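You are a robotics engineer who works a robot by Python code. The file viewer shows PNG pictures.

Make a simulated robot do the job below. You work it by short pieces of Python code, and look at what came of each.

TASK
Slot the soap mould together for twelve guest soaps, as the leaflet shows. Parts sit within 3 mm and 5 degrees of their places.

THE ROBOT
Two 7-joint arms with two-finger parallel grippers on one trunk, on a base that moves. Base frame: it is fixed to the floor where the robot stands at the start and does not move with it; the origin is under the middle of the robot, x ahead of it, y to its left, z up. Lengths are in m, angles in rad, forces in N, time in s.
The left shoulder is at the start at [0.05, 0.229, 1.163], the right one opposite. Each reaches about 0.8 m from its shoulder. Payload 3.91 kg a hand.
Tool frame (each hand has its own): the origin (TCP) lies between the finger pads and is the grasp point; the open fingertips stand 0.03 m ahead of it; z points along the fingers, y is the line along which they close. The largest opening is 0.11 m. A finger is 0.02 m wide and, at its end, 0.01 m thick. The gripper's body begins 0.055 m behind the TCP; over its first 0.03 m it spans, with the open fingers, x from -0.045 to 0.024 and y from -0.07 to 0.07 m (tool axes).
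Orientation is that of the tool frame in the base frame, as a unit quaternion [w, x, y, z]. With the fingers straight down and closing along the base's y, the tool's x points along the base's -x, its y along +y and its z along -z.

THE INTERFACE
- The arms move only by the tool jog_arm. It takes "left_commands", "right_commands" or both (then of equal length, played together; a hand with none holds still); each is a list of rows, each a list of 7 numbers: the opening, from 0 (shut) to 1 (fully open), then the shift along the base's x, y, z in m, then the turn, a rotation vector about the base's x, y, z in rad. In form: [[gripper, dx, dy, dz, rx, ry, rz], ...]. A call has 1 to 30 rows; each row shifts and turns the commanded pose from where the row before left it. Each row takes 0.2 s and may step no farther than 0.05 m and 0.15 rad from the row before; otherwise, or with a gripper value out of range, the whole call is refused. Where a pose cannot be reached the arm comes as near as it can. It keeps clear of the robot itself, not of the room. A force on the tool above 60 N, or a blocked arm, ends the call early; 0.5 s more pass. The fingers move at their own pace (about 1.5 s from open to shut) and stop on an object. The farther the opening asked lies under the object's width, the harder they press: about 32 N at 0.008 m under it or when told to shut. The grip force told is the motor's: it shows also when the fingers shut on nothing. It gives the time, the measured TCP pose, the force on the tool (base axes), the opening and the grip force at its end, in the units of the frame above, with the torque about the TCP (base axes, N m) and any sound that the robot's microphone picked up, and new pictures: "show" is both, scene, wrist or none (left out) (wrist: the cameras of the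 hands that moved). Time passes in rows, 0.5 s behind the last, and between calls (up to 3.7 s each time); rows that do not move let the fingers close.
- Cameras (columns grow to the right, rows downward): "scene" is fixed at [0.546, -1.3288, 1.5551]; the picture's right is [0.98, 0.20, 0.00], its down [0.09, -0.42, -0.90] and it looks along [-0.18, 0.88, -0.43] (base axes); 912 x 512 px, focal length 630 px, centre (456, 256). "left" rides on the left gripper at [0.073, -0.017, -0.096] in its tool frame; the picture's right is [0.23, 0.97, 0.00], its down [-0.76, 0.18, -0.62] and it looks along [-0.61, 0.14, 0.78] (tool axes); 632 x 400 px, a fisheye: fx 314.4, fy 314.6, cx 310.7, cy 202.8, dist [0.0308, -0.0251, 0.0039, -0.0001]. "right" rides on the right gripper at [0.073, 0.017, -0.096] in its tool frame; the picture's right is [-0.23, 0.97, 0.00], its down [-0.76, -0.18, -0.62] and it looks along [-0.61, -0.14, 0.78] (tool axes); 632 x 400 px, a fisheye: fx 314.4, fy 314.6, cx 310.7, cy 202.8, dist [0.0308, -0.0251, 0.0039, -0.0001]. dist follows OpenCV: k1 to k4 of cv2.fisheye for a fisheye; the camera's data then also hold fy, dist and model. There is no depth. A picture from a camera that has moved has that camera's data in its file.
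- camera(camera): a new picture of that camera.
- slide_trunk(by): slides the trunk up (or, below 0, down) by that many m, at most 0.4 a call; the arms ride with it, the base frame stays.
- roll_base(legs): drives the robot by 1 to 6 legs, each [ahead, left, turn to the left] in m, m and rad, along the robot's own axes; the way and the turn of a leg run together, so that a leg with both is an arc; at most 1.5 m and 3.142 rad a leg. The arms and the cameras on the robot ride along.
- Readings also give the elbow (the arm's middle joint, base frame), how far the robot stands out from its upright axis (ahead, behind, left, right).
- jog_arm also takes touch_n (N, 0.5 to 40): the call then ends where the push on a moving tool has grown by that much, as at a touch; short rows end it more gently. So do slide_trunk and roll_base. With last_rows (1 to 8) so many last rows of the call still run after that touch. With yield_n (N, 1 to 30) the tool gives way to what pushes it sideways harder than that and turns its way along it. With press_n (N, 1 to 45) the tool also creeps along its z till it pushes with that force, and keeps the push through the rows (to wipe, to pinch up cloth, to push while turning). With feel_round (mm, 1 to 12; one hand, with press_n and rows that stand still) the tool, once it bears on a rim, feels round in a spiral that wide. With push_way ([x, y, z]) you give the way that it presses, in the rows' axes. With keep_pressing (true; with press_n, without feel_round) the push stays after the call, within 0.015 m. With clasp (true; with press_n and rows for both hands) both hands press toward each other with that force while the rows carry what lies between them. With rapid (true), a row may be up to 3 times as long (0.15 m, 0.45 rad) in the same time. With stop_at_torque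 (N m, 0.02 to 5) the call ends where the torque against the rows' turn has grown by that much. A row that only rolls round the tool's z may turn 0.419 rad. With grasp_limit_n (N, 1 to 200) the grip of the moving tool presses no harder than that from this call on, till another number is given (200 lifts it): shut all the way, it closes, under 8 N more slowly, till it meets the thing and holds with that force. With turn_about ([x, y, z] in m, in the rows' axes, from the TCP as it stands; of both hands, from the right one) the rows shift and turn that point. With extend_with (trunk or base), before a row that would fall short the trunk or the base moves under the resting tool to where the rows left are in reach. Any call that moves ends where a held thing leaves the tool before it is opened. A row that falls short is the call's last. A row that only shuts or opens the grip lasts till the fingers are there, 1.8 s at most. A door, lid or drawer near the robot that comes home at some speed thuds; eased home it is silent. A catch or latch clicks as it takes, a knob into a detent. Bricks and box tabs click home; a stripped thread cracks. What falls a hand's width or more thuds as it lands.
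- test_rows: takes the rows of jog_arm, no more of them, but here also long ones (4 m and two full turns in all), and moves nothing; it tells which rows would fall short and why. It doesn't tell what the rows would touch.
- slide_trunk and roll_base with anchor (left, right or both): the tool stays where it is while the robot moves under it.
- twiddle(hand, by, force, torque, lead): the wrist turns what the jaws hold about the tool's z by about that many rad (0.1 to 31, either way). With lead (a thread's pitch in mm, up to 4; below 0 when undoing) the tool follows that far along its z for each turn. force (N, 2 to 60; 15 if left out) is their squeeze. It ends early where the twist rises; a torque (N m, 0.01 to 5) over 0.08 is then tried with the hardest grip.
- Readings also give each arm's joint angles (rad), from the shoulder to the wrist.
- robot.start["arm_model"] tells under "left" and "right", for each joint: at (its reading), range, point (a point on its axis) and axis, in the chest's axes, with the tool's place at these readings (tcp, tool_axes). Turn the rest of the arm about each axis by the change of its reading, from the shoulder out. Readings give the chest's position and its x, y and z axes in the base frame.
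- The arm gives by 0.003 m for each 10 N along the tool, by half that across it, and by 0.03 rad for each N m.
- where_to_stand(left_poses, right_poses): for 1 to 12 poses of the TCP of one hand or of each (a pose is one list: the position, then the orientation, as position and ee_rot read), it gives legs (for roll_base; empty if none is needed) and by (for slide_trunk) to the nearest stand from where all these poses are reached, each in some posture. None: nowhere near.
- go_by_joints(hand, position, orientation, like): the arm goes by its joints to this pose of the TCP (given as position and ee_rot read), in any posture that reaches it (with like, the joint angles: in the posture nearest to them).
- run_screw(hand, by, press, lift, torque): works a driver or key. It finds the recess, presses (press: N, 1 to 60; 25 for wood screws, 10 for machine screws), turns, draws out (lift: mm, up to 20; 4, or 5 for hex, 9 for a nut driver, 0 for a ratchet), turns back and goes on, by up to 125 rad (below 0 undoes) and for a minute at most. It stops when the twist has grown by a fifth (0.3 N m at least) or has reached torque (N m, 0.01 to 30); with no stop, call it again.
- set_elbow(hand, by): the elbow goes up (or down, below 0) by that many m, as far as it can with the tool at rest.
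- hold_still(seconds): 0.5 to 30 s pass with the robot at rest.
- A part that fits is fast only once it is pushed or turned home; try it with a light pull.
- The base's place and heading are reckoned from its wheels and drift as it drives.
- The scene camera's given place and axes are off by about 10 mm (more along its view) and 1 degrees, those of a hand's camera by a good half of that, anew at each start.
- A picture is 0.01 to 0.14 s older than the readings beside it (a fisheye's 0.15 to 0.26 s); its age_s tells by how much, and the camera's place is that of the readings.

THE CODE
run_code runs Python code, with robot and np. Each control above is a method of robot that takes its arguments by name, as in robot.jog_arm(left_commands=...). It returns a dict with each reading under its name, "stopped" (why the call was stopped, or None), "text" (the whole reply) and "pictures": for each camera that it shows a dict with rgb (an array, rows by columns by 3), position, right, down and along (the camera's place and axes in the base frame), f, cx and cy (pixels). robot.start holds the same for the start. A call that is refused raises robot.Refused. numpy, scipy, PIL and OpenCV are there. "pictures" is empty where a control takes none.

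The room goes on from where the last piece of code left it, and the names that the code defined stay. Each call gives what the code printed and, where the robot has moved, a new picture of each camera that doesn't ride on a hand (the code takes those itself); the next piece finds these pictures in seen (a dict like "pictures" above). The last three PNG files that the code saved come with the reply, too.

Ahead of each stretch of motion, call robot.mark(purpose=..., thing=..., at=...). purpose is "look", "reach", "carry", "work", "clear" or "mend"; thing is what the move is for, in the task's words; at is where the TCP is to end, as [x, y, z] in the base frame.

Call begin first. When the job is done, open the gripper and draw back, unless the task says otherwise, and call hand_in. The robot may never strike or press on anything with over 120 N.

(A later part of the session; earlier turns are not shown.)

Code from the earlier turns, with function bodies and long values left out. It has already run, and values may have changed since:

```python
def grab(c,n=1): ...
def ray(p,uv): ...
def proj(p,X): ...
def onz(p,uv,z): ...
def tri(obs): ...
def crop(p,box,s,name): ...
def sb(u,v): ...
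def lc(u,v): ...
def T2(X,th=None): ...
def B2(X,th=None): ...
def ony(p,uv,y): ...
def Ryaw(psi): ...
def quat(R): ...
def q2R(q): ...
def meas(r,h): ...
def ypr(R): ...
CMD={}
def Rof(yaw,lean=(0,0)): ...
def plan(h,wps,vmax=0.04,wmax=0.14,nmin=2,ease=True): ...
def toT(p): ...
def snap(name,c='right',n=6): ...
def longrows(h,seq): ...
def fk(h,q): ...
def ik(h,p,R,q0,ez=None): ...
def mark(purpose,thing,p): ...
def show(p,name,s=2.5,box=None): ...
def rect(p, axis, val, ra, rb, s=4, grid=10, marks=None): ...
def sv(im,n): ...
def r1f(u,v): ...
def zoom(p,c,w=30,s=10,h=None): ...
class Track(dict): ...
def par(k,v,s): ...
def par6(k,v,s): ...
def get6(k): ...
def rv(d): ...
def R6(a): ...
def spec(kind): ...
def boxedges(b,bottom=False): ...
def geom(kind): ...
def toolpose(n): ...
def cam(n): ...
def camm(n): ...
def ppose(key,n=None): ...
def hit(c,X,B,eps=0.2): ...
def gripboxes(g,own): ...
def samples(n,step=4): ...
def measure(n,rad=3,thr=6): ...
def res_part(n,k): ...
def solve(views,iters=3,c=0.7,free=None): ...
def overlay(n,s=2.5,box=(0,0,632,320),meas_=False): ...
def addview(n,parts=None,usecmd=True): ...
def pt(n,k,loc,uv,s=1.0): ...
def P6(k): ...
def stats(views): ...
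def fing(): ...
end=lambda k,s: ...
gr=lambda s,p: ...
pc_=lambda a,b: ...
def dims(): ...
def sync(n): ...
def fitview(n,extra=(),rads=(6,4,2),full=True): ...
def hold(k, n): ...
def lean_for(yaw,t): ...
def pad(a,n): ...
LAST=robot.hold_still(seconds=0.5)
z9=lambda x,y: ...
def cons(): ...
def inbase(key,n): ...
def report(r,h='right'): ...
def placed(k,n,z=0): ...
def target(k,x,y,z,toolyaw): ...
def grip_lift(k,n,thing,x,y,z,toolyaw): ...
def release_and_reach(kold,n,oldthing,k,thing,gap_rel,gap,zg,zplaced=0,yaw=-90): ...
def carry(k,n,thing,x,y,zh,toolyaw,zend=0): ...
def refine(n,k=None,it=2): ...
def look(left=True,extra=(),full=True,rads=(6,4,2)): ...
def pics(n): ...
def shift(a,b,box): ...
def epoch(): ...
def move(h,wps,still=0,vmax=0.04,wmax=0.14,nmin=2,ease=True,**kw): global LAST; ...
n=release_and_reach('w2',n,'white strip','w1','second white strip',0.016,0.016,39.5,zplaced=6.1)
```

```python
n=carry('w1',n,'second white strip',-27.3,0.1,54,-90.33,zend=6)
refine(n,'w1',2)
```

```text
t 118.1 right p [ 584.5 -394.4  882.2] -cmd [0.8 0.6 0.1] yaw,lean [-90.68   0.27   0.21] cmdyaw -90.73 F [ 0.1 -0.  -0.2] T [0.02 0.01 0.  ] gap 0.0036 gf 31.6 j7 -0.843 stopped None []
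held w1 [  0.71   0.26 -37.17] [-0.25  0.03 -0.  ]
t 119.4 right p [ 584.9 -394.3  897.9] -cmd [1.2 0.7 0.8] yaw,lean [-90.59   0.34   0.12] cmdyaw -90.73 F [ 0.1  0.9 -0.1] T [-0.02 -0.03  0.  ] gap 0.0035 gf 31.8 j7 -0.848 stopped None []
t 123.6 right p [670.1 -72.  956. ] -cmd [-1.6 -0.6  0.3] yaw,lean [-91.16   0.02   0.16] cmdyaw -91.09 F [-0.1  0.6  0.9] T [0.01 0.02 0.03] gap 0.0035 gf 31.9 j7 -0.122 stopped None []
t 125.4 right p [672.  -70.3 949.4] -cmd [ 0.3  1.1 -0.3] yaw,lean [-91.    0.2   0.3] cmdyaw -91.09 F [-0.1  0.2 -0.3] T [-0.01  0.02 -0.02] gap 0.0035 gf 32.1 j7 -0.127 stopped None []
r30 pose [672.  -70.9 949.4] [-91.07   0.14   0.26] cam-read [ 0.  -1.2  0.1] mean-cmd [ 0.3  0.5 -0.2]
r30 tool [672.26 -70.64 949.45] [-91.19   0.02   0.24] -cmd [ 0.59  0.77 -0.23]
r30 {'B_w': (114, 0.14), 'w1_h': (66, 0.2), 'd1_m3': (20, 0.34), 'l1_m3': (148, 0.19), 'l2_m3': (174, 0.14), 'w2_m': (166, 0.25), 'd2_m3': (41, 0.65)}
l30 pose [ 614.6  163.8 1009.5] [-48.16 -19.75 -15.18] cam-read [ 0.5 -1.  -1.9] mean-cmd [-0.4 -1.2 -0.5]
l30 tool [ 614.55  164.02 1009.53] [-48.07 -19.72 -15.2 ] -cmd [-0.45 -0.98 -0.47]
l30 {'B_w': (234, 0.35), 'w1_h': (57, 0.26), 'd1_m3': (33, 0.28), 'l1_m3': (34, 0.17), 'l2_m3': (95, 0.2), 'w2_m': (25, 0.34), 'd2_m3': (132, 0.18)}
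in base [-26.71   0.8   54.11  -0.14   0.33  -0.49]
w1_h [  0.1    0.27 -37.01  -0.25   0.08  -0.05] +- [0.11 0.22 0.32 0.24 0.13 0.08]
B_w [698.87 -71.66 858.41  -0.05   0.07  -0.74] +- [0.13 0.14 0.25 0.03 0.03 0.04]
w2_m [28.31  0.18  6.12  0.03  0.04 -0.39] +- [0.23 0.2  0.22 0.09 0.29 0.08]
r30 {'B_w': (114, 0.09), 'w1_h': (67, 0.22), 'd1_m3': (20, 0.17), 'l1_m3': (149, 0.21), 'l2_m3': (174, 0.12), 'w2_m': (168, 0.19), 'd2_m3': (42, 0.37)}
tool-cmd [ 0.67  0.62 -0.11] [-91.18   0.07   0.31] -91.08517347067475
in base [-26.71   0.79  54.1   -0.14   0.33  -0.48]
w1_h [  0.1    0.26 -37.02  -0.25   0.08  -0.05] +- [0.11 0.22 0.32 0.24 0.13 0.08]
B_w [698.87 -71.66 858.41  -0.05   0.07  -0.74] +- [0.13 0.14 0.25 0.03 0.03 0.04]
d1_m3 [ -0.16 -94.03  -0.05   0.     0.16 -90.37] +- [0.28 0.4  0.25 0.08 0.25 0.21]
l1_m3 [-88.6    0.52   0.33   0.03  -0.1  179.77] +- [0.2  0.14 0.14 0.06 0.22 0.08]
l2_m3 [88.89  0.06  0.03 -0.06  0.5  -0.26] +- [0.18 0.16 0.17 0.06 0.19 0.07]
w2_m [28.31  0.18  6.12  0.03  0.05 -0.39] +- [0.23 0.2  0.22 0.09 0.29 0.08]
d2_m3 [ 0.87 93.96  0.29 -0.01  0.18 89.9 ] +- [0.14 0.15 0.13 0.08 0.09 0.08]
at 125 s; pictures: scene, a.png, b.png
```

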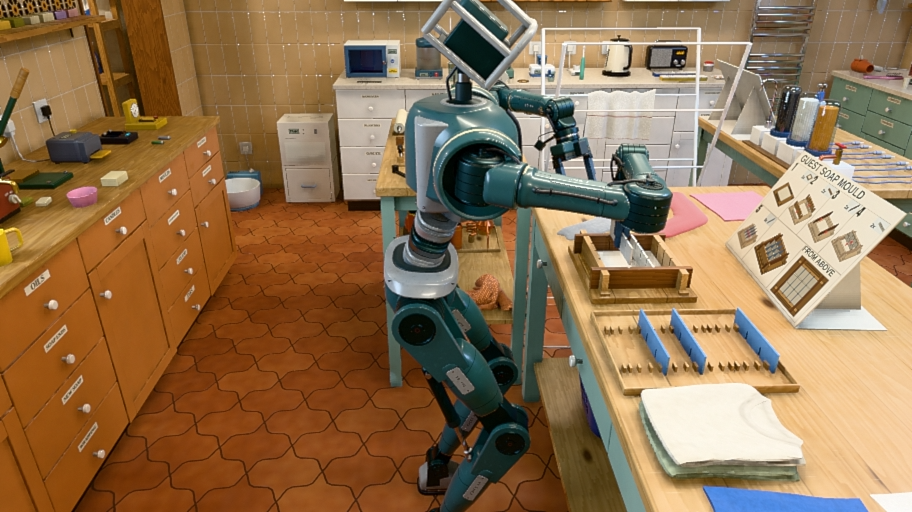

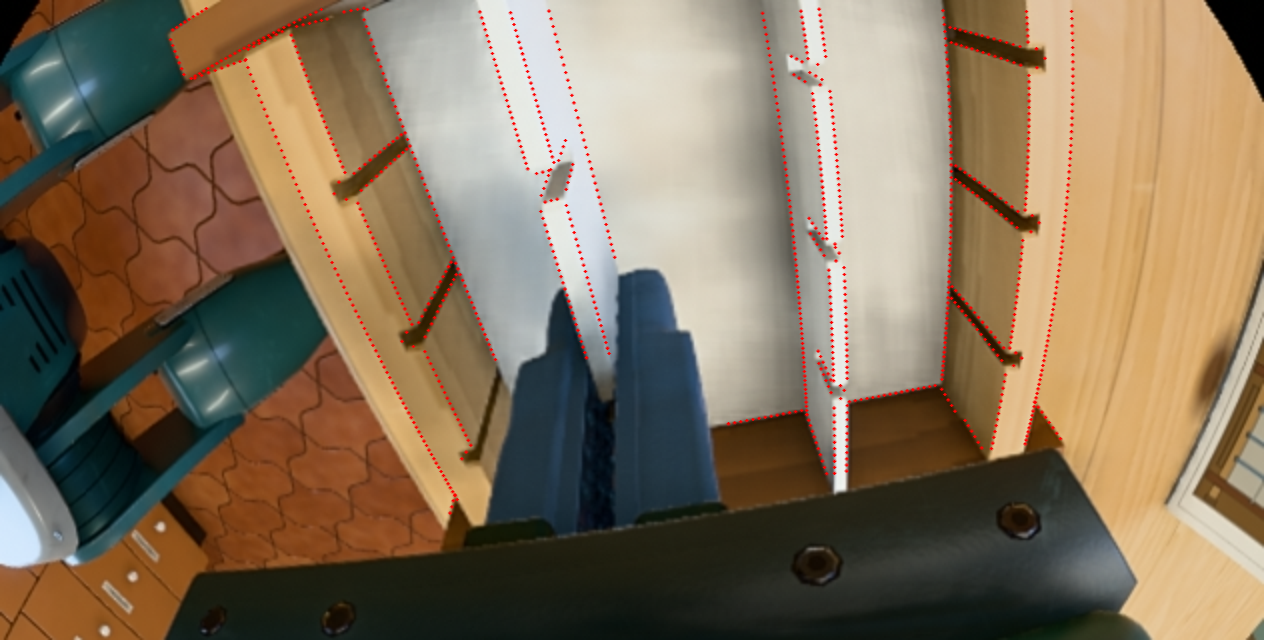

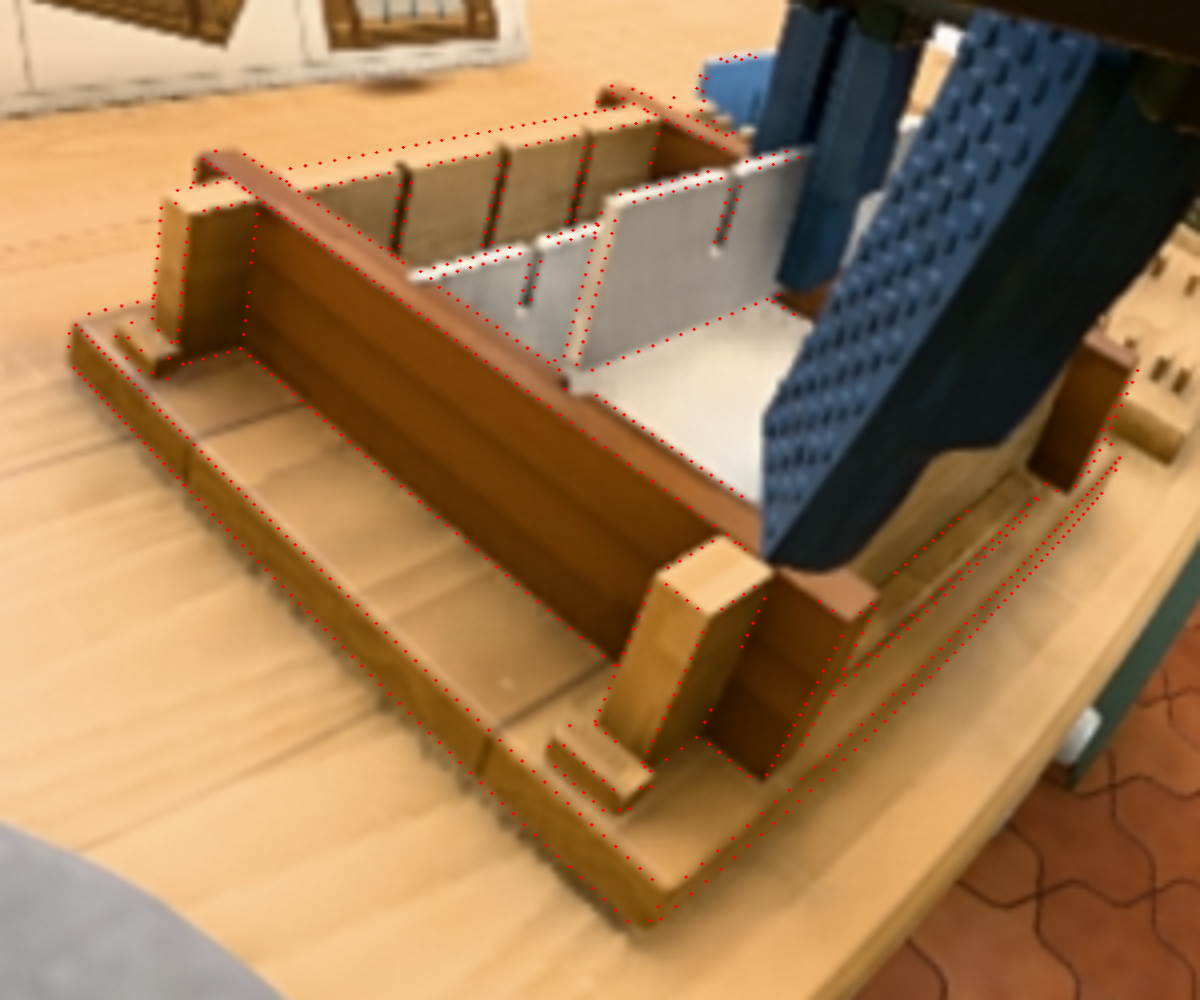

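```python
r=move('right',[dict(d=[-0.00075,-0.0008,-0.002],dyaw=0.1),dict(d=[0,0,-0.012])],vmax=0.0016,ease=False,touch_n=3,still=3)
n=look(); refine(n,'w1',1)
```

```text
t 128.0 right p [671.4 -72.3 934.8] -cmd [ 0.4 -0.1 -0.9] yaw,lean [-91.     0.29   0.37] cmdyaw -90.99 F [0.3 2.  0.2] T [0.02 0.01 0.02] gap 0.0035 gf 32.2 j7 -0.129 stopped None []
r31 pose [671.3 -72.9 934.2] [-91.09   0.23   0.32] cam-read [-0.  -1.1 -1.2] mean-cmd [ 0.4 -0.7 -1.5]
r31 tool [671.26 -71.93 934.99] [-91.23   0.1    0.32] -cmd [ 0.34  0.27 -0.68]
r31 {'B_w': (119, 0.11), 'w1_h': (75, 0.18), 'd1_m3': (12, 0.27), 'l1_m3': (159, 0.19), 'l2_m3': (177, 0.14), 'w2_m': (169, 0.27), 'd2_m3': (46, 0.27)}
l31 pose [ 614.6  164.  1009.5] [-48.16 -19.76 -15.18] cam-read [ 0.5 -1.  -2. ] mean-cmd [-0.4 -1.  -0.5]
l31 tool [ 614.61  164.32 1009.37] [-48.1  -19.73 -15.23] -cmd [-0.39 -0.68 -0.63]
l31 {'B_w': (229, 0.35), 'w1_h': (46, 0.27), 'd1_m3': (35, 0.27), 'l1_m3': (32, 0.2), 'l2_m3': (96, 0.2), 'w2_m': (37, 0.34), 'd2_m3': (137, 0.19)}
r31 {'B_w': (119, 0.09), 'w1_h': (75, 0.17), 'd1_m3': (12, 0.27), 'l1_m3': (159, 0.16), 'l2_m3': (178, 0.13), 'w2_m': (168, 0.24), 'd2_m3': (46, 0.3)}
tool-cmd [ 0.34  0.11 -0.74] [-91.2    0.12   0.32] -90.98517347067475
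in base [-27.76  -0.46  39.56  -0.15   0.34  -0.52]
w1_h [  0.1    0.25 -37.    -0.3    0.08  -0.06] +- [0.1  0.19 0.3  0.21 0.12 0.07]
B_w [698.88 -71.7  858.34  -0.04   0.06  -0.74] +- [0.12 0.14 0.25 0.03 0.03 0.04]
d1_m3 [ -0.21 -94.12  -0.02   0.     0.22 -90.37] +- [0.24 0.39 0.24 0.08 0.22 0.21]
l1_m3 [-88.56   0.38   0.31   0.06  -0.19 179.75] +- [0.19 0.12 0.13 0.06 0.19 0.06]
l2_m3 [88.87  0.01  0.04 -0.07  0.54 -0.27] +- [0.17 0.14 0.15 0.06 0.17 0.07]
w2_m [28.32  0.23  6.05  0.05  0.06 -0.38] +- [0.19 0.16 0.19 0.09 0.25 0.06]
d2_m3 [ 0.81 93.88  0.32 -0.01  0.17 89.97] +- [0.12 0.14 0.12 0.08 0.07 0.07]
at 128 s; pictures: scene
```

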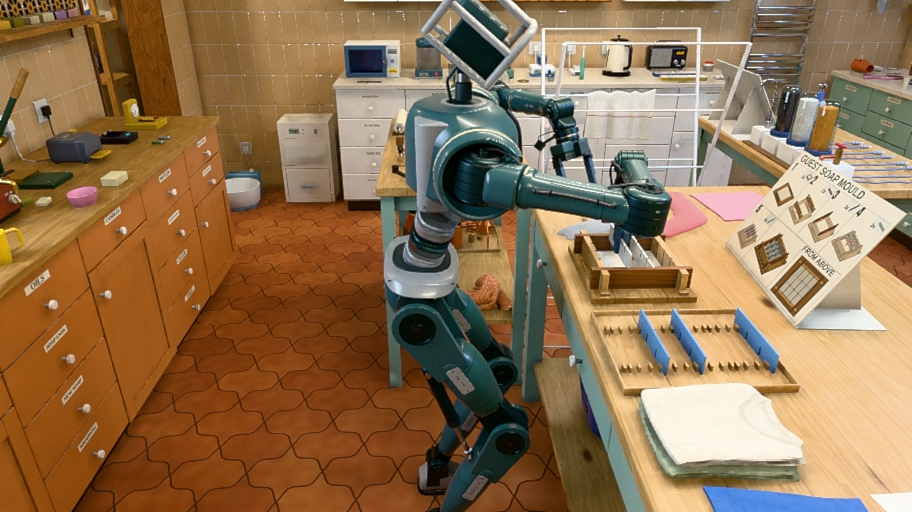

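```python
r=move('right',[dict(d=[0.0002,0.0006,-0.002],dyaw=0.05),dict(d=[0,0,-0.0332])],vmax=0.0022,ease=False,touch_n=8,still=3)
epoch(); n=look(); refine(n,'w1',1); pics(n)
```

```text
t 132.2 right p [671.3 -71.  903.9] -cmd [0.2 0.6 3.4] yaw,lean [-91.     0.27   0.21] cmdyaw -90.94 F [-0.6 -0.8  0.1] T [ 0.05 -0.01  0.05] gap 0.0036 gf 31.9 j7 -0.14 stopped stopped in row 18 (right hand): the force on the tool changed by as much as was asked; the commanded pose now lies on the row's line, as far along as the tool got []
r32 pose [671.2 -71.7 902. ] [-91.1    0.27   0.22] cam-read [-0.2 -1.6 -3.9] mean-cmd [ 0.1 -0.1 -1.9]
r32 tool [671.82 -71.49 901.44] [-91.2    0.2    0.36] -cmd [ 0.7   0.12 -2.46]
r32 {'B_w': (114, 0.38), 'w1_h': (100, 0.88), 'l1_m4': (192, 0.24), 'l2_m4': (179, 0.31), 'w2_m4': (190, 0.41), 'd2_m4': (68, 0.2)}
l32 pose [ 614.5  163.9 1009.5] [-48.16 -19.75 -15.18] cam-read [ 0.6 -1.  -1.9] mean-cmd [-0.5 -1.1 -0.5]
l32 tool [ 614.43  164.2  1009.36] [-48.14 -19.72 -15.23] -cmd [-0.57 -0.8  -0.64]
l32 {'B_w': (220, 0.32), 'w1_h': (24, 0.2), 'd1_m4': (17, 0.97), 'l1_m4': (32, 0.15), 'l2_m4': (89, 0.18), 'w2_m4': (47, 0.33), 'd2_m4': (138, 0.23)}
r32 {'B_w': (114, 0.1), 'w1_h': (99, 0.52), 'l1_m4': (192, 0.17), 'l2_m4': (179, 0.11), 'w2_m4': (192, 0.25), 'd2_m4': (72, 0.2)}
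tool-cmd [ 0.61  0.11 -2.2 ] [-91.11   0.26   0.23] -90.93517347067475
in base [-27.21   0.35   6.23   0.1    0.23  -0.32]
w1_h [  0.07   0.33 -37.04  -0.2    0.06   0.04] +- [0.1  0.18 0.28 0.2  0.12 0.07]
B_w [698.86 -71.72 858.4   -0.04   0.06  -0.75] +- [0.12 0.14 0.24 0.03 0.03 0.04]
d1_m4 [ -0.12 -94.12   0.01  -0.     0.04 -90.37] +- [0.48 0.5  0.3  0.08 0.39 0.25]
l1_m4 [-88.48   0.24   0.21   0.04   0.03 179.92] +- [0.23 0.17 0.18 0.07 0.22 0.09]
l2_m4 [89.03 -0.06  0.17 -0.04  0.38 -0.26] +- [0.24 0.21 0.19 0.07 0.25 0.12]
w2_m4 [28.38  0.27  5.98  0.    0.06 -0.12] +- [0.21 0.2  0.23 0.08 0.25 0.09]
d2_m4 [ 0.85 93.8   0.32 -0.01  0.07 90.01] +- [0.2  0.23 0.18 0.08 0.12 0.12]
at 132 s; pictures: scene, a.png, b.png
```

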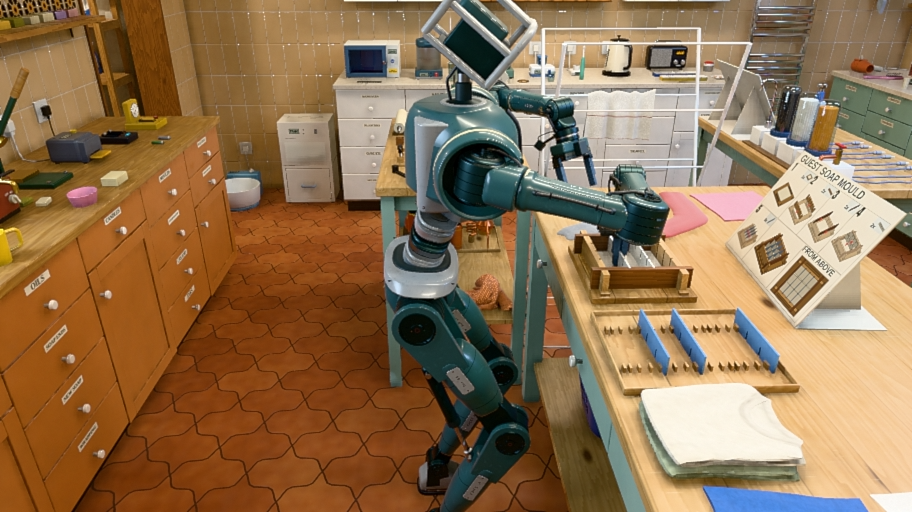

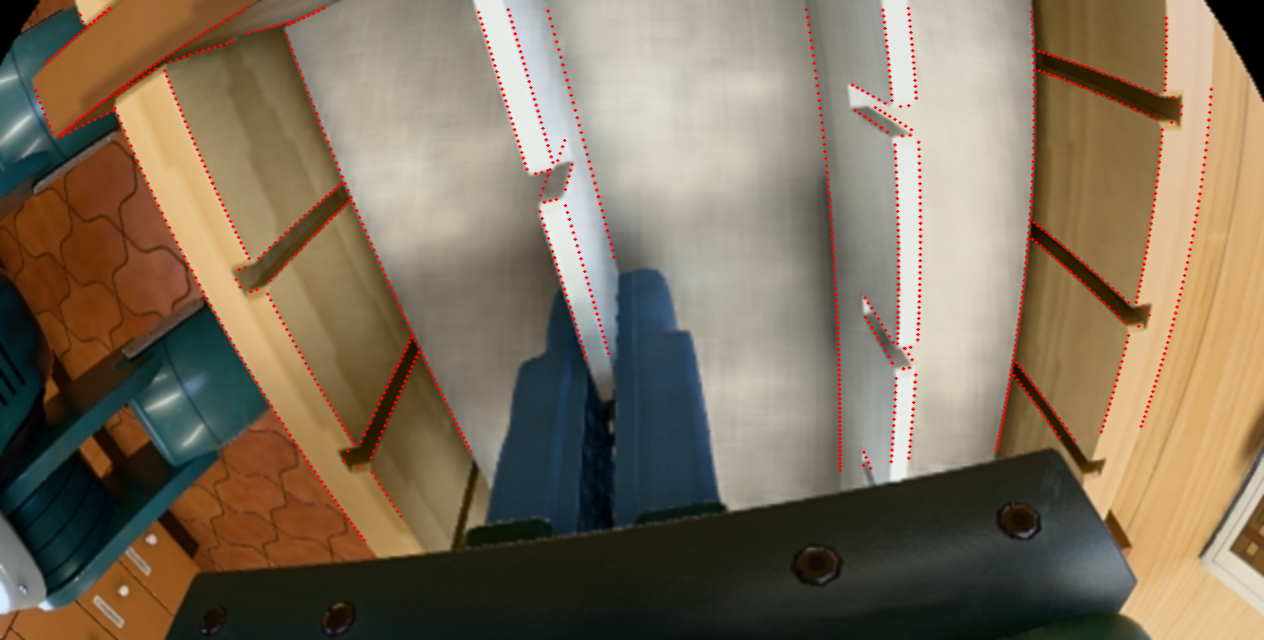

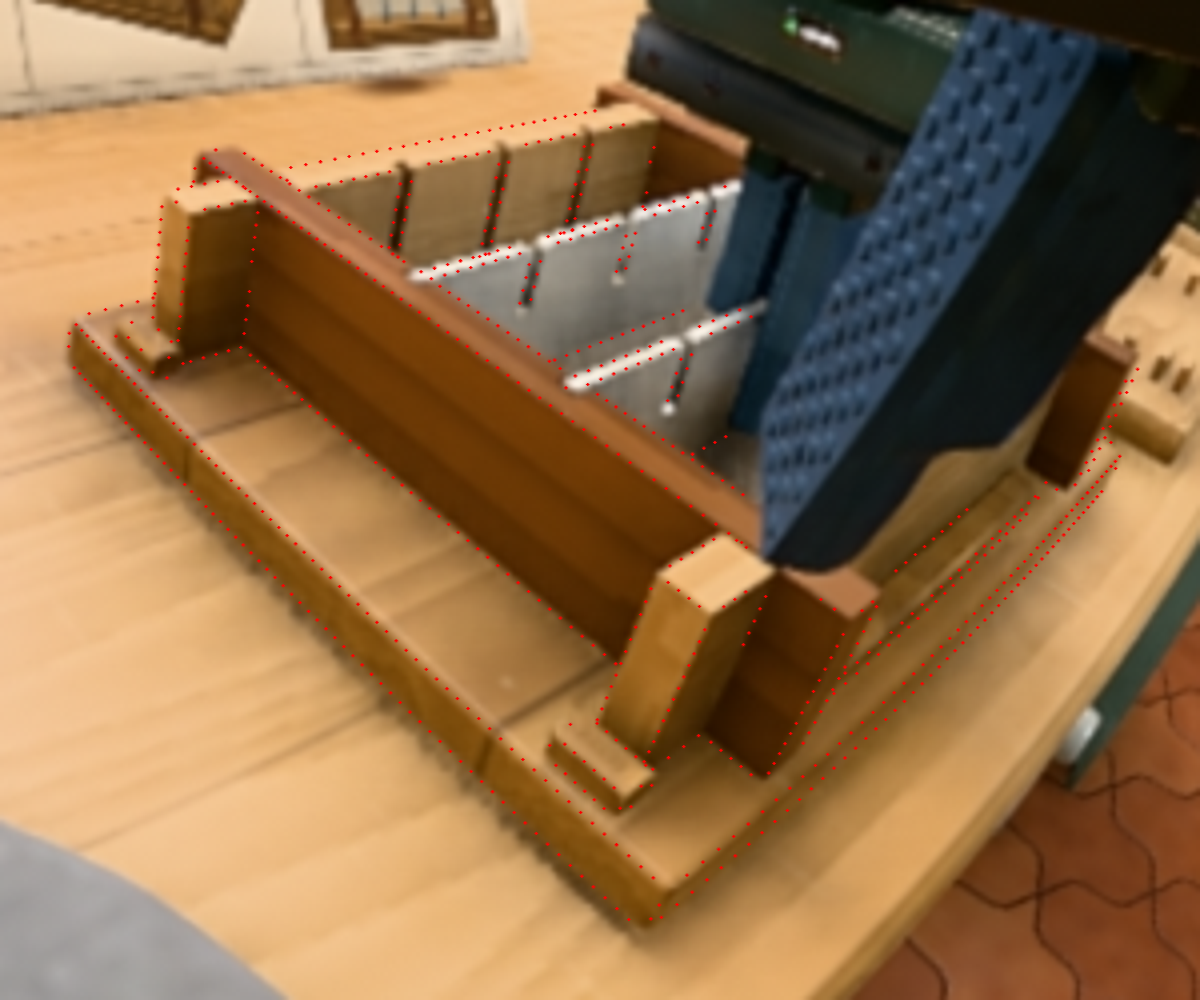

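```python
CMD['right']['p'][2]=0.902; CMD['right']['p'][0]+=0.0003; CMD['right']['yaw']-=0.1
n=release_and_reach('w1',n,'second white strip','b1','blue strip',0.016,0.016,39.5,zplaced=6.1)
sv(overlay(n,2),'a.png')
```

```text
t 132.8 right p [671.3 -71.7 902.2] -cmd [-0.1 -0.1  0.2] yaw,lean [-91.     0.27   0.21] cmdyaw -91.04 F [-0.3  0.1  0. ] T [-0.   -0.02  0.01] gap 0.0155 gf 0.1 j7 -0.141 stopped None []
t 136.5 right p [ 651.4 -395.5  933.5] -cmd [-0.5  0.4  1.5] yaw,lean [-91.     0.29   0.37] cmdyaw -90.76 F [-0.2 -0.3 -0.3] T [0.01 0.03 0.01] gap 0.0155 gf 0.1 j7 -0.908 stopped None []
t 138.6 right p [ 653.6 -395.7  881.9] -cmd [ 1.8  0.2 -0.3] yaw,lean [-91.     0.29   0.37] cmdyaw -90.76 F [0.  0.3 0.1] T [-0.01  0.   -0.02] gap 0.0155 gf 0.1 j7 -0.901 stopped None []
r33 pose [ 652.3 -396.2  882.4] [-91.05   0.2    0.31] cam-read [-2.6 -1.   1. ] mean-cmd [ 0.4 -0.3  0.2]
r33 tool [ 651.98 -396.17  881.82] [-91.08   0.2    0.34] -cmd [ 0.15 -0.23 -0.38]
r33 {'b1_r': (143, 0.23), 'b2_r': (162, 0.19), 'b3_r': (31, 0.14)}
b1_r [ 651.96 -395.94    0.04    0.01    0.33   -0.75] +- [0.21 0.22 0.04 0.04 0.17 0.05]
at 139 s; pictures: scene, a.png
```

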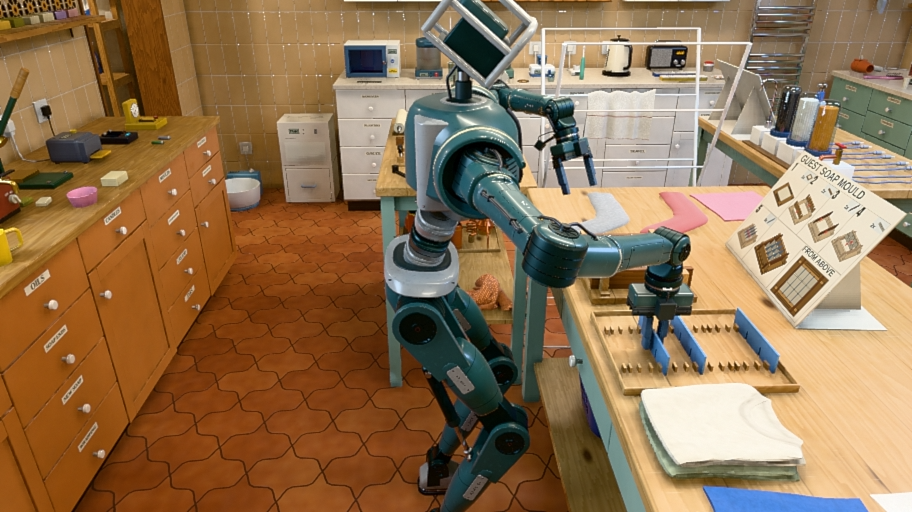

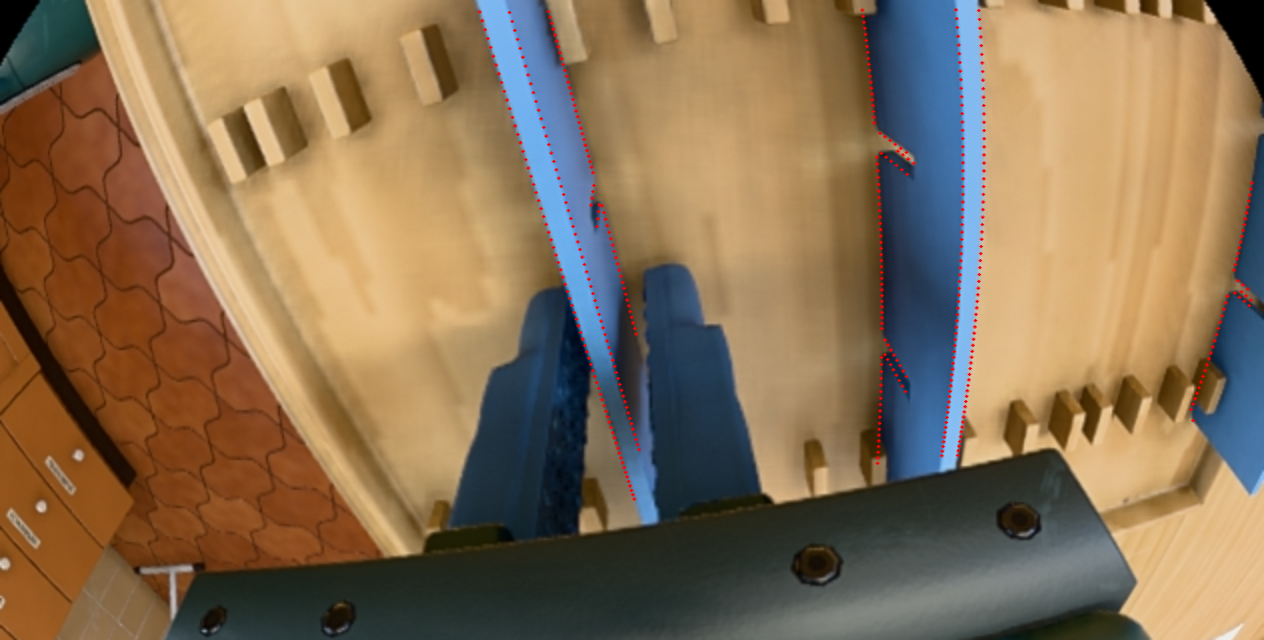

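```python
n=carry('b1',n,'blue strip',0.3,-44.0,54,-180.0,zend=6)
refine(n,'b1',2)
```

```text
t 139.2 right p [ 653.7 -395.7  882. ] -cmd [ 1.9  0.2 -0.2] yaw,lean [-90.75   0.11   0.23] cmdyaw -90.76 F [ 0.2 -0.2 -0. ] T [-0.01  0.02  0.01] gap 0.0033 gf 32.2 j7 -0.906 stopped None []
held b1 [  0.22   0.09 -39.01] [-0.19 -0.02  0.33]
t 140.4 right p [ 652.3 -396.6  897.6] -cmd [ 0.5 -0.7  0.4] yaw,lean [-90.75   0.11   0.23] cmdyaw -90.76 F [-0.3  0.1  0.1] T [0.02 0.03 0.03] gap 0.0031 gf 32.0 j7 -0.909 stopped None []
t 144.4 right p [ 699.7 -115.4  957.6] -cmd [1.1 0.3 0.1] yaw,lean [-180.64    0.13    0.1 ] cmdyaw -180.75 F [0.2 0.8 0.6] T [0.02 0.03 0.02] gap 0.0031 gf 32.3 j7 1.295 stopped None []
t 146.2 right p [ 699.3 -116.3  951.9] -cmd [ 0.7 -0.6  0.4] yaw,lean [-180.64    0.13    0.1 ] cmdyaw -180.75 F [ 0.1  0.  -0.4] T [-0.01 -0.01  0.01] gap 0.0031 gf 32.5 j7 1.293 stopped None []
r34 pose [ 699.6 -115.4  951.3] [179.29   0.14   0.09] cam-read [ 0.7  1.6 -1.1] mean-cmd [ 1.1  0.2 -0.1]
r34 tool [ 699.92 -114.81  951.73] [179.18  -0.26   0.19] -cmd [1.36 0.88 0.28]
r34 {'B_w': (195, 0.57), 'w1_m': (112, 0.19), 'd1_m4': (151, 0.64), 'b1_h': (98, 0.18), 'l1_m4': (37, 0.65), 'l2_m4': (153, 0.43), 'w2_m4': (138, 0.14), 'd2_m4': (177, 0.18)}
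l34 pose [ 614.6  163.8 1009.5] [-48.16 -19.76 -15.17] cam-read [ 0.6 -1.  -1.9] mean-cmd [-0.4 -1.2 -0.5]
l34 tool [ 614.49  164.04 1009.53] [-48.16 -19.74 -15.22] -cmd [-0.51 -0.96 -0.47]
l34 {'B_w': (232, 0.31), 'w1_m': (40, 0.28), 'd1_m4': (20, 0.78), 'b1_h': (55, 0.33), 'l1_m4': (32, 0.16), 'l2_m4': (81, 0.15), 'w2_m4': (49, 0.25), 'd2_m4': (135, 0.17)}
in base [  1.47 -43.82  53.78  -0.08   0.44 -89.99]
b1_h [ -0.02  -0.02 -39.39  -0.33  -0.01   0.01] +- [0.1  0.38 0.37 0.32 0.12 0.08]
B_w [698.87 -71.67 858.45  -0.02   0.05  -0.75] +- [0.12 0.13 0.23 0.03 0.03 0.04]
w1_m [-27.16  -0.43   6.2    0.01   0.06  -0.19] +- [0.27 0.23 0.17 0.09 0.35 0.1 ]
r34 {'B_w': (195, 0.26), 'w1_m': (114, 0.2), 'd1_m4': (155, 0.37), 'b1_h': (98, 0.17), 'l1_m4': (37, 0.47), 'l2_m4': (147, 0.34), 'w2_m4': (137, 0.16), 'd2_m4': (176, 0.13)}
tool-cmd [1.36 0.22 0.19] [179.25  -0.07   0.13] -180.74572727683002
in base [  1.46 -43.81  53.79  -0.06   0.42 -89.99]
b1_h [ -0.02  -0.02 -39.4   -0.34  -0.01   0.01] +- [0.1  0.37 0.37 0.32 0.12 0.08]
B_w [698.87 -71.68 858.43  -0.02   0.06  -0.75] +- [0.12 0.13 0.23 0.03 0.03 0.04]
w1_m [-27.18  -0.5    6.16   0.02   0.03  -0.2 ] +- [0.27 0.26 0.17 0.09 0.35 0.1 ]
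d1_m4 [  0.09 -94.83  -0.02   0.02   0.12 -90.19] +- [0.32 0.17 0.28 0.08 0.29 0.1 ]
l1_m4 [-88.42  -0.19   0.21   0.02  -0.   179.92] +- [0.21 0.15 0.16 0.06 0.21 0.09]
l2_m4 [89.05 -0.51  0.1  -0.01  0.39 -0.1 ] +- [0.2  0.15 0.14 0.07 0.23 0.09]
w2_m4 [28.39 -0.38  5.9   0.04  0.05 -0.06] +- [0.19 0.14 0.15 0.07 0.24 0.05]
d2_m4 [ 0.88 93.55  0.36 -0.03  0.01 90.15] +- [0.11 0.14 0.11 0.08 0.06 0.06]
at 146 s; pictures: scene, a.png, b.png
```

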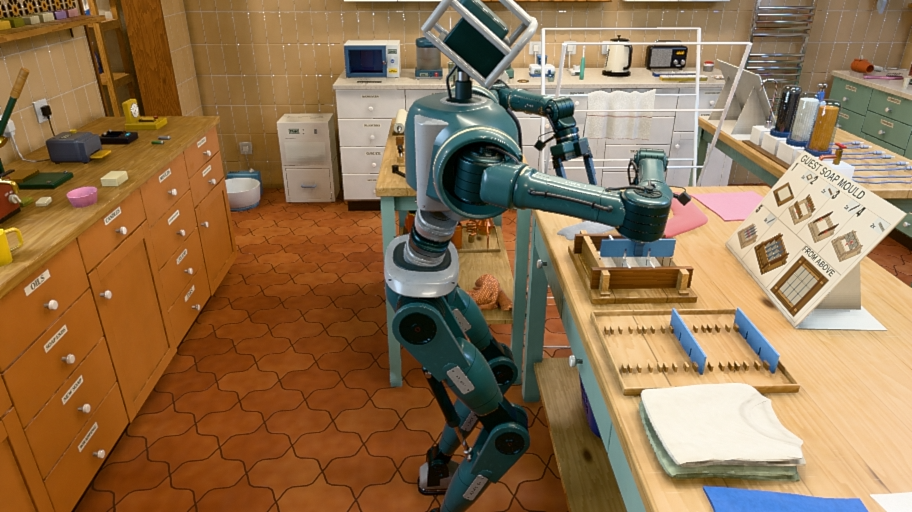

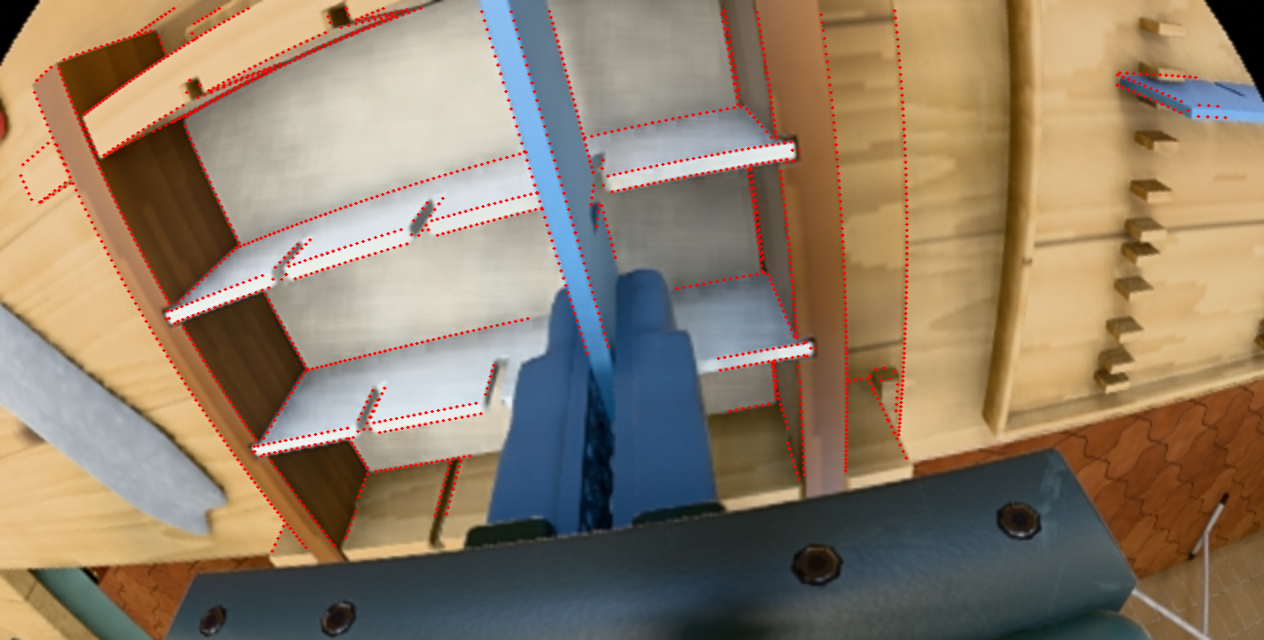

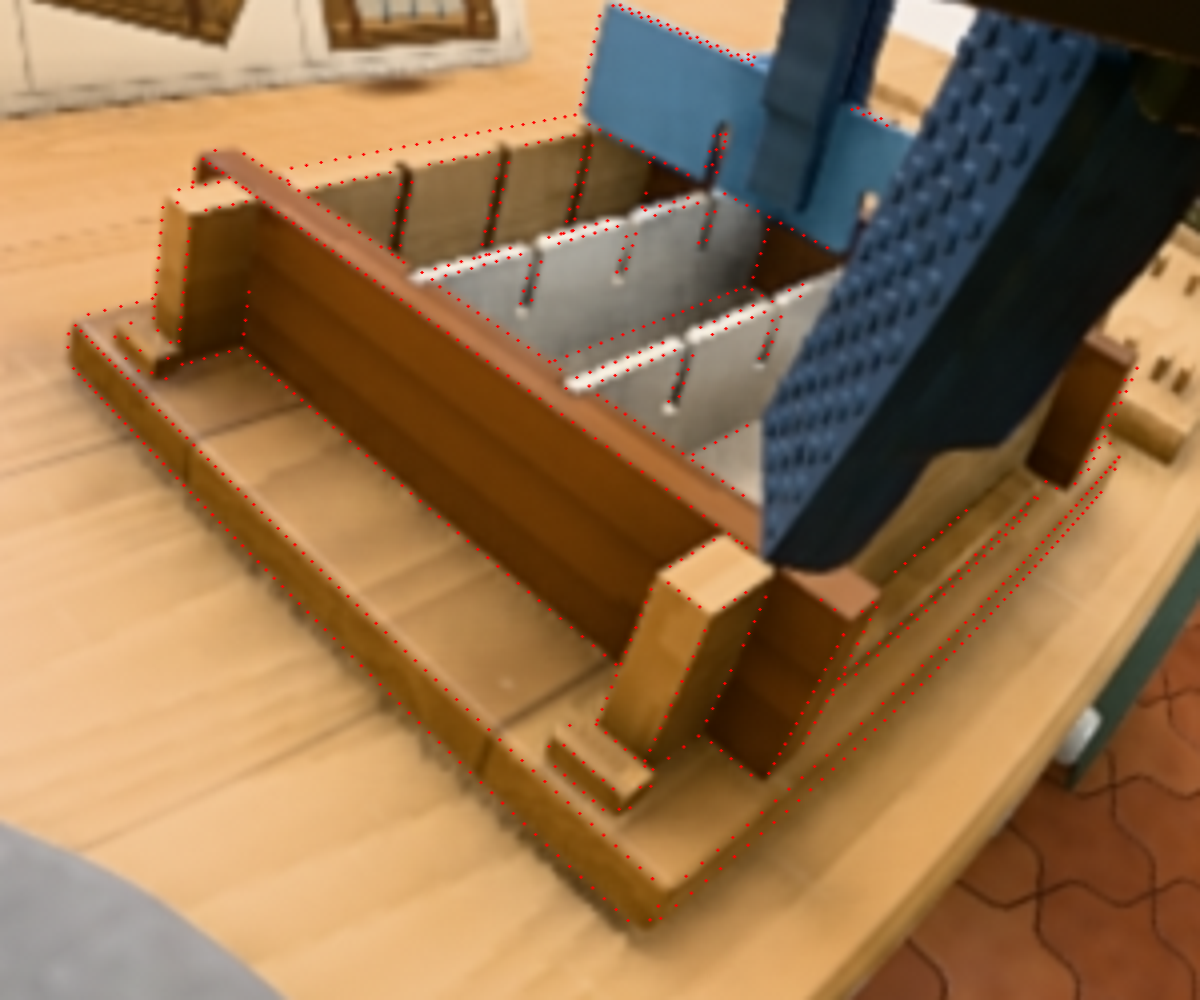

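```python
r=move('right',[dict(d=[-0.001,-0.0006,-0.002],dyaw=-0.08),dict(d=[0,0,-0.012])],vmax=0.0016,ease=False,touch_n=3,still=3)
epoch(); n=look(); refine(n,'b1',1); pics(n)
```

```text
t 148.8 right p [ 698.  -116.   938.6] -cmd [0.5 0.3 1.1] yaw,lean [-180.64    0.13    0.1 ] cmdyaw -180.83 F [ 0.2  0.1 -0.2] T [-0.01  0.   -0.02] gap 0.0031 gf 32.3 j7 1.293 stopped None []
r35 pose [ 698.5 -115.9  938.2] [179.29   0.17   0.11] cam-read [ 0.9  0.1 -0.9] mean-cmd [0.9 0.4 0.7]
r35 tool [ 698.64 -116.04  937.89] [179.28  -0.07   0.14] -cmd [1.08 0.24 0.43]
r35 {'B_w': (203, 0.39), 'w1_m5': (130, 0.32), 'd1_m5': (151, 0.37), 'b1_h': (96, 0.17), 'l1_m5': (22, 0.35), 'l2_m5': (160, 0.39), 'w2_m5': (160, 0.13), 'd2_m5': (166, 0.15)}
l35 pose [ 614.6  163.8 1009.5] [-48.16 -19.75 -15.17] cam-read [ 0.5 -1.  -1.9] mean-cmd [-0.4 -1.2 -0.5]
l35 tool [ 614.64  163.89 1009.39] [-48.14 -19.74 -15.17] -cmd [-0.36 -1.11 -0.61]
l35 {'B_w': (229, 0.32), 'w1_m5': (40, 0.22), 'd1_m5': (18, 0.76), 'b1_h': (46, 0.53), 'l1_m5': (32, 0.14), 'l2_m5': (79, 0.16), 'w2_m5': (47, 0.36), 'd2_m5': (139, 0.18)}
r35 {'B_w': (204, 0.2), 'w1_m5': (130, 0.25), 'd1_m5': (154, 0.4), 'b1_h': (96, 0.16), 'l1_m5': (24, 0.28), 'l2_m5': (159, 0.18), 'w2_m5': (159, 0.16), 'd2_m5': (167, 0.14)}
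tool-cmd [ 1.08 -0.05  0.62] [179.27   0.04   0.14] -180.82572727683004
in base [  0.1  -44.63  40.03   0.01   0.47 -89.96]
b1_h [ -0.04  -0.11 -39.57  -0.38  -0.04   0.02] +- [0.1  0.36 0.35 0.29 0.11 0.07]
B_w [698.88 -71.64 858.47  -0.01   0.05  -0.75] +- [0.12 0.13 0.23 0.03 0.03 0.04]
w1_m5 [-27.5   -0.83   6.25   0.01  -0.06  -0.06] +- [0.26 0.23 0.17 0.07 0.3  0.09]
d1_m5 [  0.07 -95.04  -0.11   0.01  -0.01 -90.1 ] +- [0.31 0.16 0.26 0.08 0.28 0.11]
l1_m5 [-88.16  -0.48   0.     0.01   0.09 180.03] +- [0.35 0.28 0.25 0.07 0.35 0.18]
l2_m5 [89.37 -0.67 -0.14  0.02  0.07  0.07] +- [0.26 0.2  0.19 0.07 0.28 0.11]
w2_m5 [28.36 -0.94  6.05  0.02 -0.04  0.  ] +- [0.26 0.17 0.18 0.08 0.32 0.07]
d2_m5 [ 0.56 93.47  0.24 -0.02  0.01 90.16] +- [0.17 0.16 0.12 0.08 0.08 0.1 ]
at 149 s; pictures: scene, a.png, b.png
```

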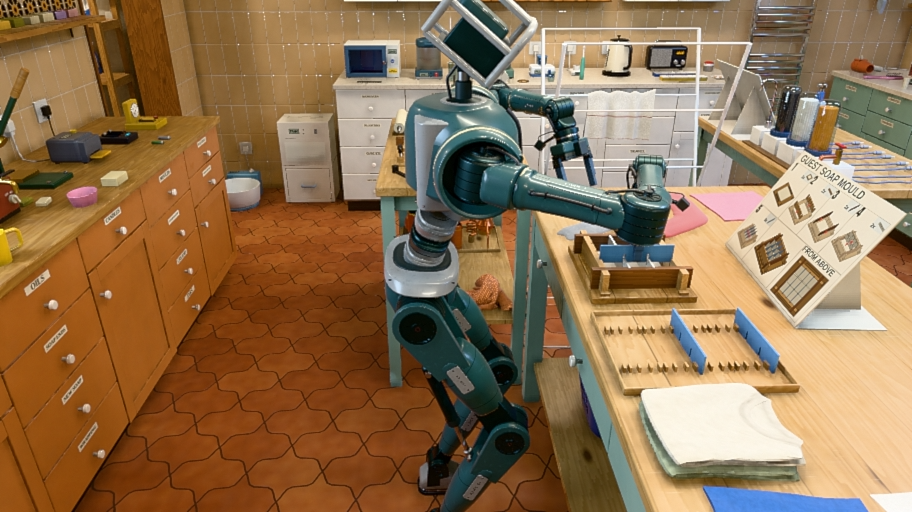

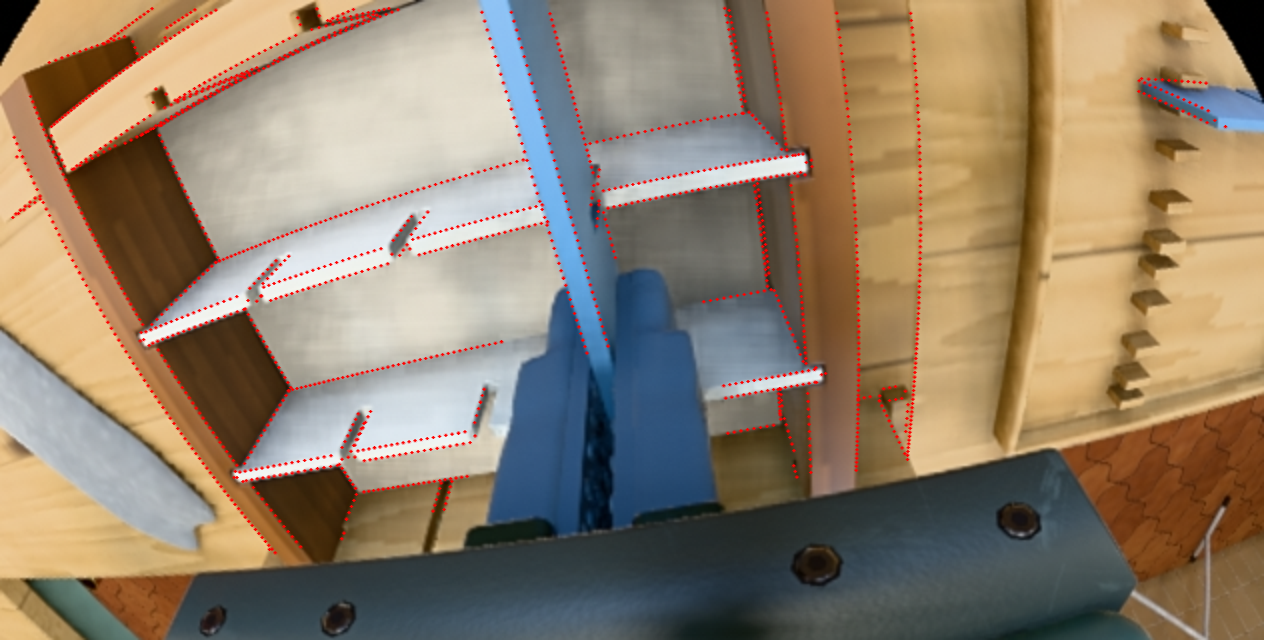

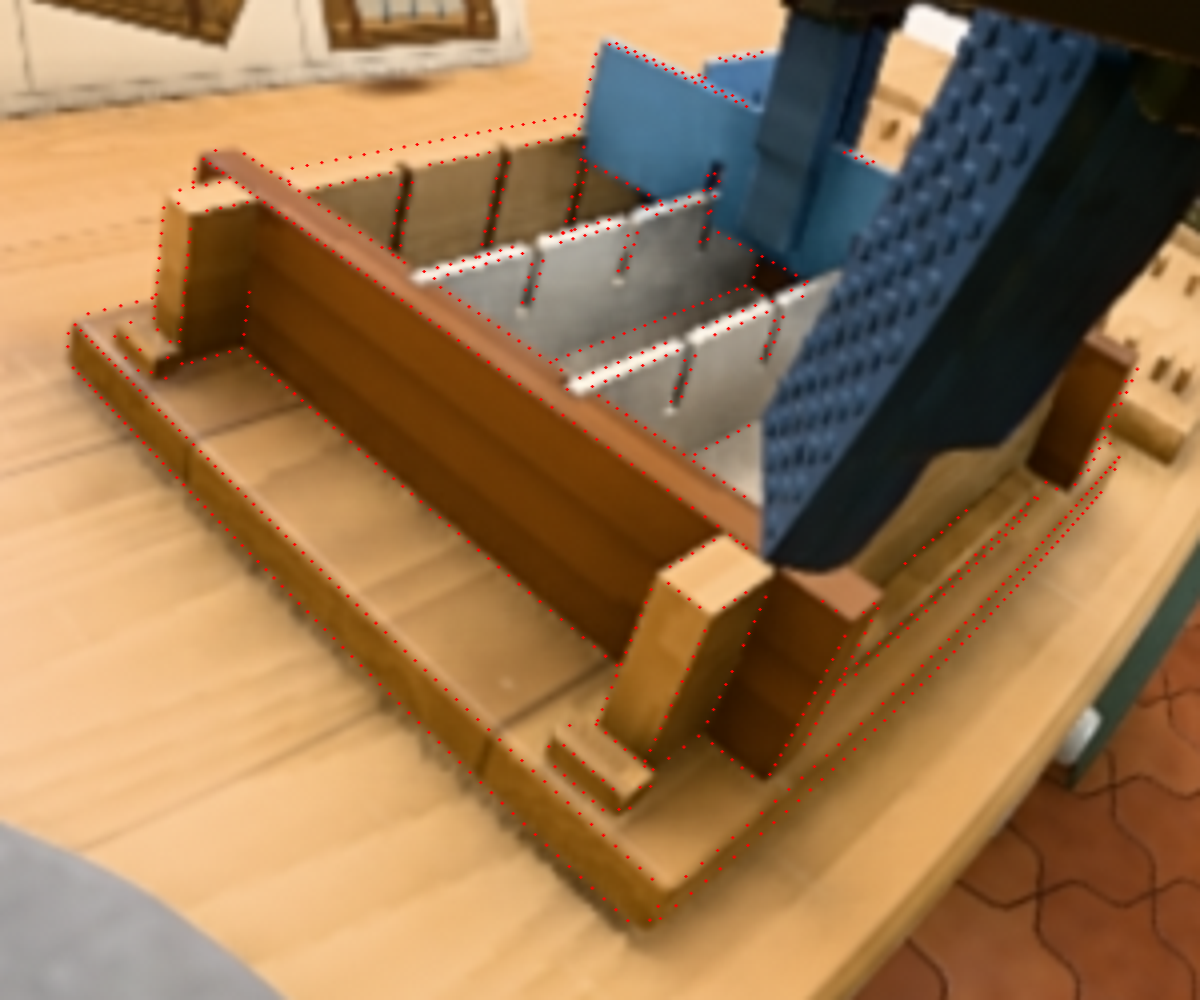

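```python
r=move('right',[dict(d=[0.0002,0.0,-0.002]),dict(d=[0,0,-0.0335])],vmax=0.0022,ease=False,touch_n=8,still=3)
epoch(); n=look(); refine(n,'b1',1); pics(n)
```

```text
t 153.0 right p [ 698.7 -115.4  904.2] -cmd [0.9 0.9 2.2] yaw,lean [-180.76    0.2    -0.26] cmdyaw -180.83 F [-0.2 -0.2  3.3] T [ 0.   -0.12  0.02] gap 0.0031 gf 32.1 j7 1.286 stopped None []
r36 pose [ 698.7 -116.1  903.8] [179.27   0.19  -0.24] cam-read [ 0.2 -1.5 -0.7] mean-cmd [1.  0.2 1.9]
r36 tool [ 699.25 -116.43  903.92] [179.32   0.05  -0.24] -cmd [ 1.5  -0.15  1.97]
r36 {'B_w': (185, 0.28), 'w1_m6': (99, 0.34), 'd1_m6': (154, 0.31), 'b1_h': (75, 0.2), 'l2_m6': (178, 0.23), 'w2_m6': (241, 0.2), 'd2_m6': (112, 0.13)}
l36 pose [ 614.4  163.8 1009.5] [-48.16 -19.76 -15.18] cam-read [ 0.7 -0.9 -1.9] mean-cmd [-0.6 -1.2 -0.5]
l36 tool [ 614.34  163.86 1009.4 ] [-48.14 -19.75 -15.19] -cmd [-0.66 -1.14 -0.6 ]
l36 {'B_w': (216, 0.31), 'w1_m6': (40, 0.29), 'd1_m6': (27, 0.23), 'b1_h': (25, 0.67), 'l1_m6': (35, 0.13), 'l2_m6': (79, 0.16), 'w2_m6': (37, 0.35), 'd2_m6': (137, 0.2)}
r36 {'B_w': (186, 0.3), 'w1_m6': (102, 0.25), 'd1_m6': (124, 0.26), 'b1_h': (73, 0.19), 'l2_m6': (176, 0.22), 'w2_m6': (242, 0.19), 'd2_m6': (112, 0.07)}
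tool-cmd [1.51 0.07 2.  ] [179.3    0.08  -0.18] -180.82572727683004
in base [  0.99 -44.46   5.93   0.03   0.23 -89.94]
b1_h [ -0.05  -0.11 -39.59  -0.45  -0.06   0.01] +- [0.1  0.36 0.33 0.28 0.11 0.07]
B_w [698.86 -71.63 858.43  -0.01   0.04  -0.75] +- [0.12 0.13 0.23 0.03 0.03 0.04]
w1_m6 [-27.46  -0.99   6.18  -0.02   0.08  -0.15] +- [0.25 0.27 0.16 0.07 0.29 0.12]
d1_m6 [ -0.03 -94.91  -0.19   0.01   0.29 -90.06] +- [0.38 0.15 0.24 0.08 0.25 0.11]
l1_m6 [-88.09  -0.41  -0.01  -0.     0.04 180.01] +- [0.4  0.38 0.27 0.07 0.35 0.2 ]
l2_m6 [89.5  -0.56 -0.19 -0.    0.09  0.19] +- [0.23 0.19 0.18 0.07 0.25 0.09]
w2_m6 [28.36 -0.86  6.09 -0.01  0.02  0.  ] +- [0.23 0.14 0.16 0.07 0.28 0.07]
d2_m6 [ 0.58 93.53  0.26 -0.01  0.01 90.2 ] +- [0.18 0.18 0.12 0.08 0.1  0.12]
at 153 s; pictures: scene, a.png, b.png
```

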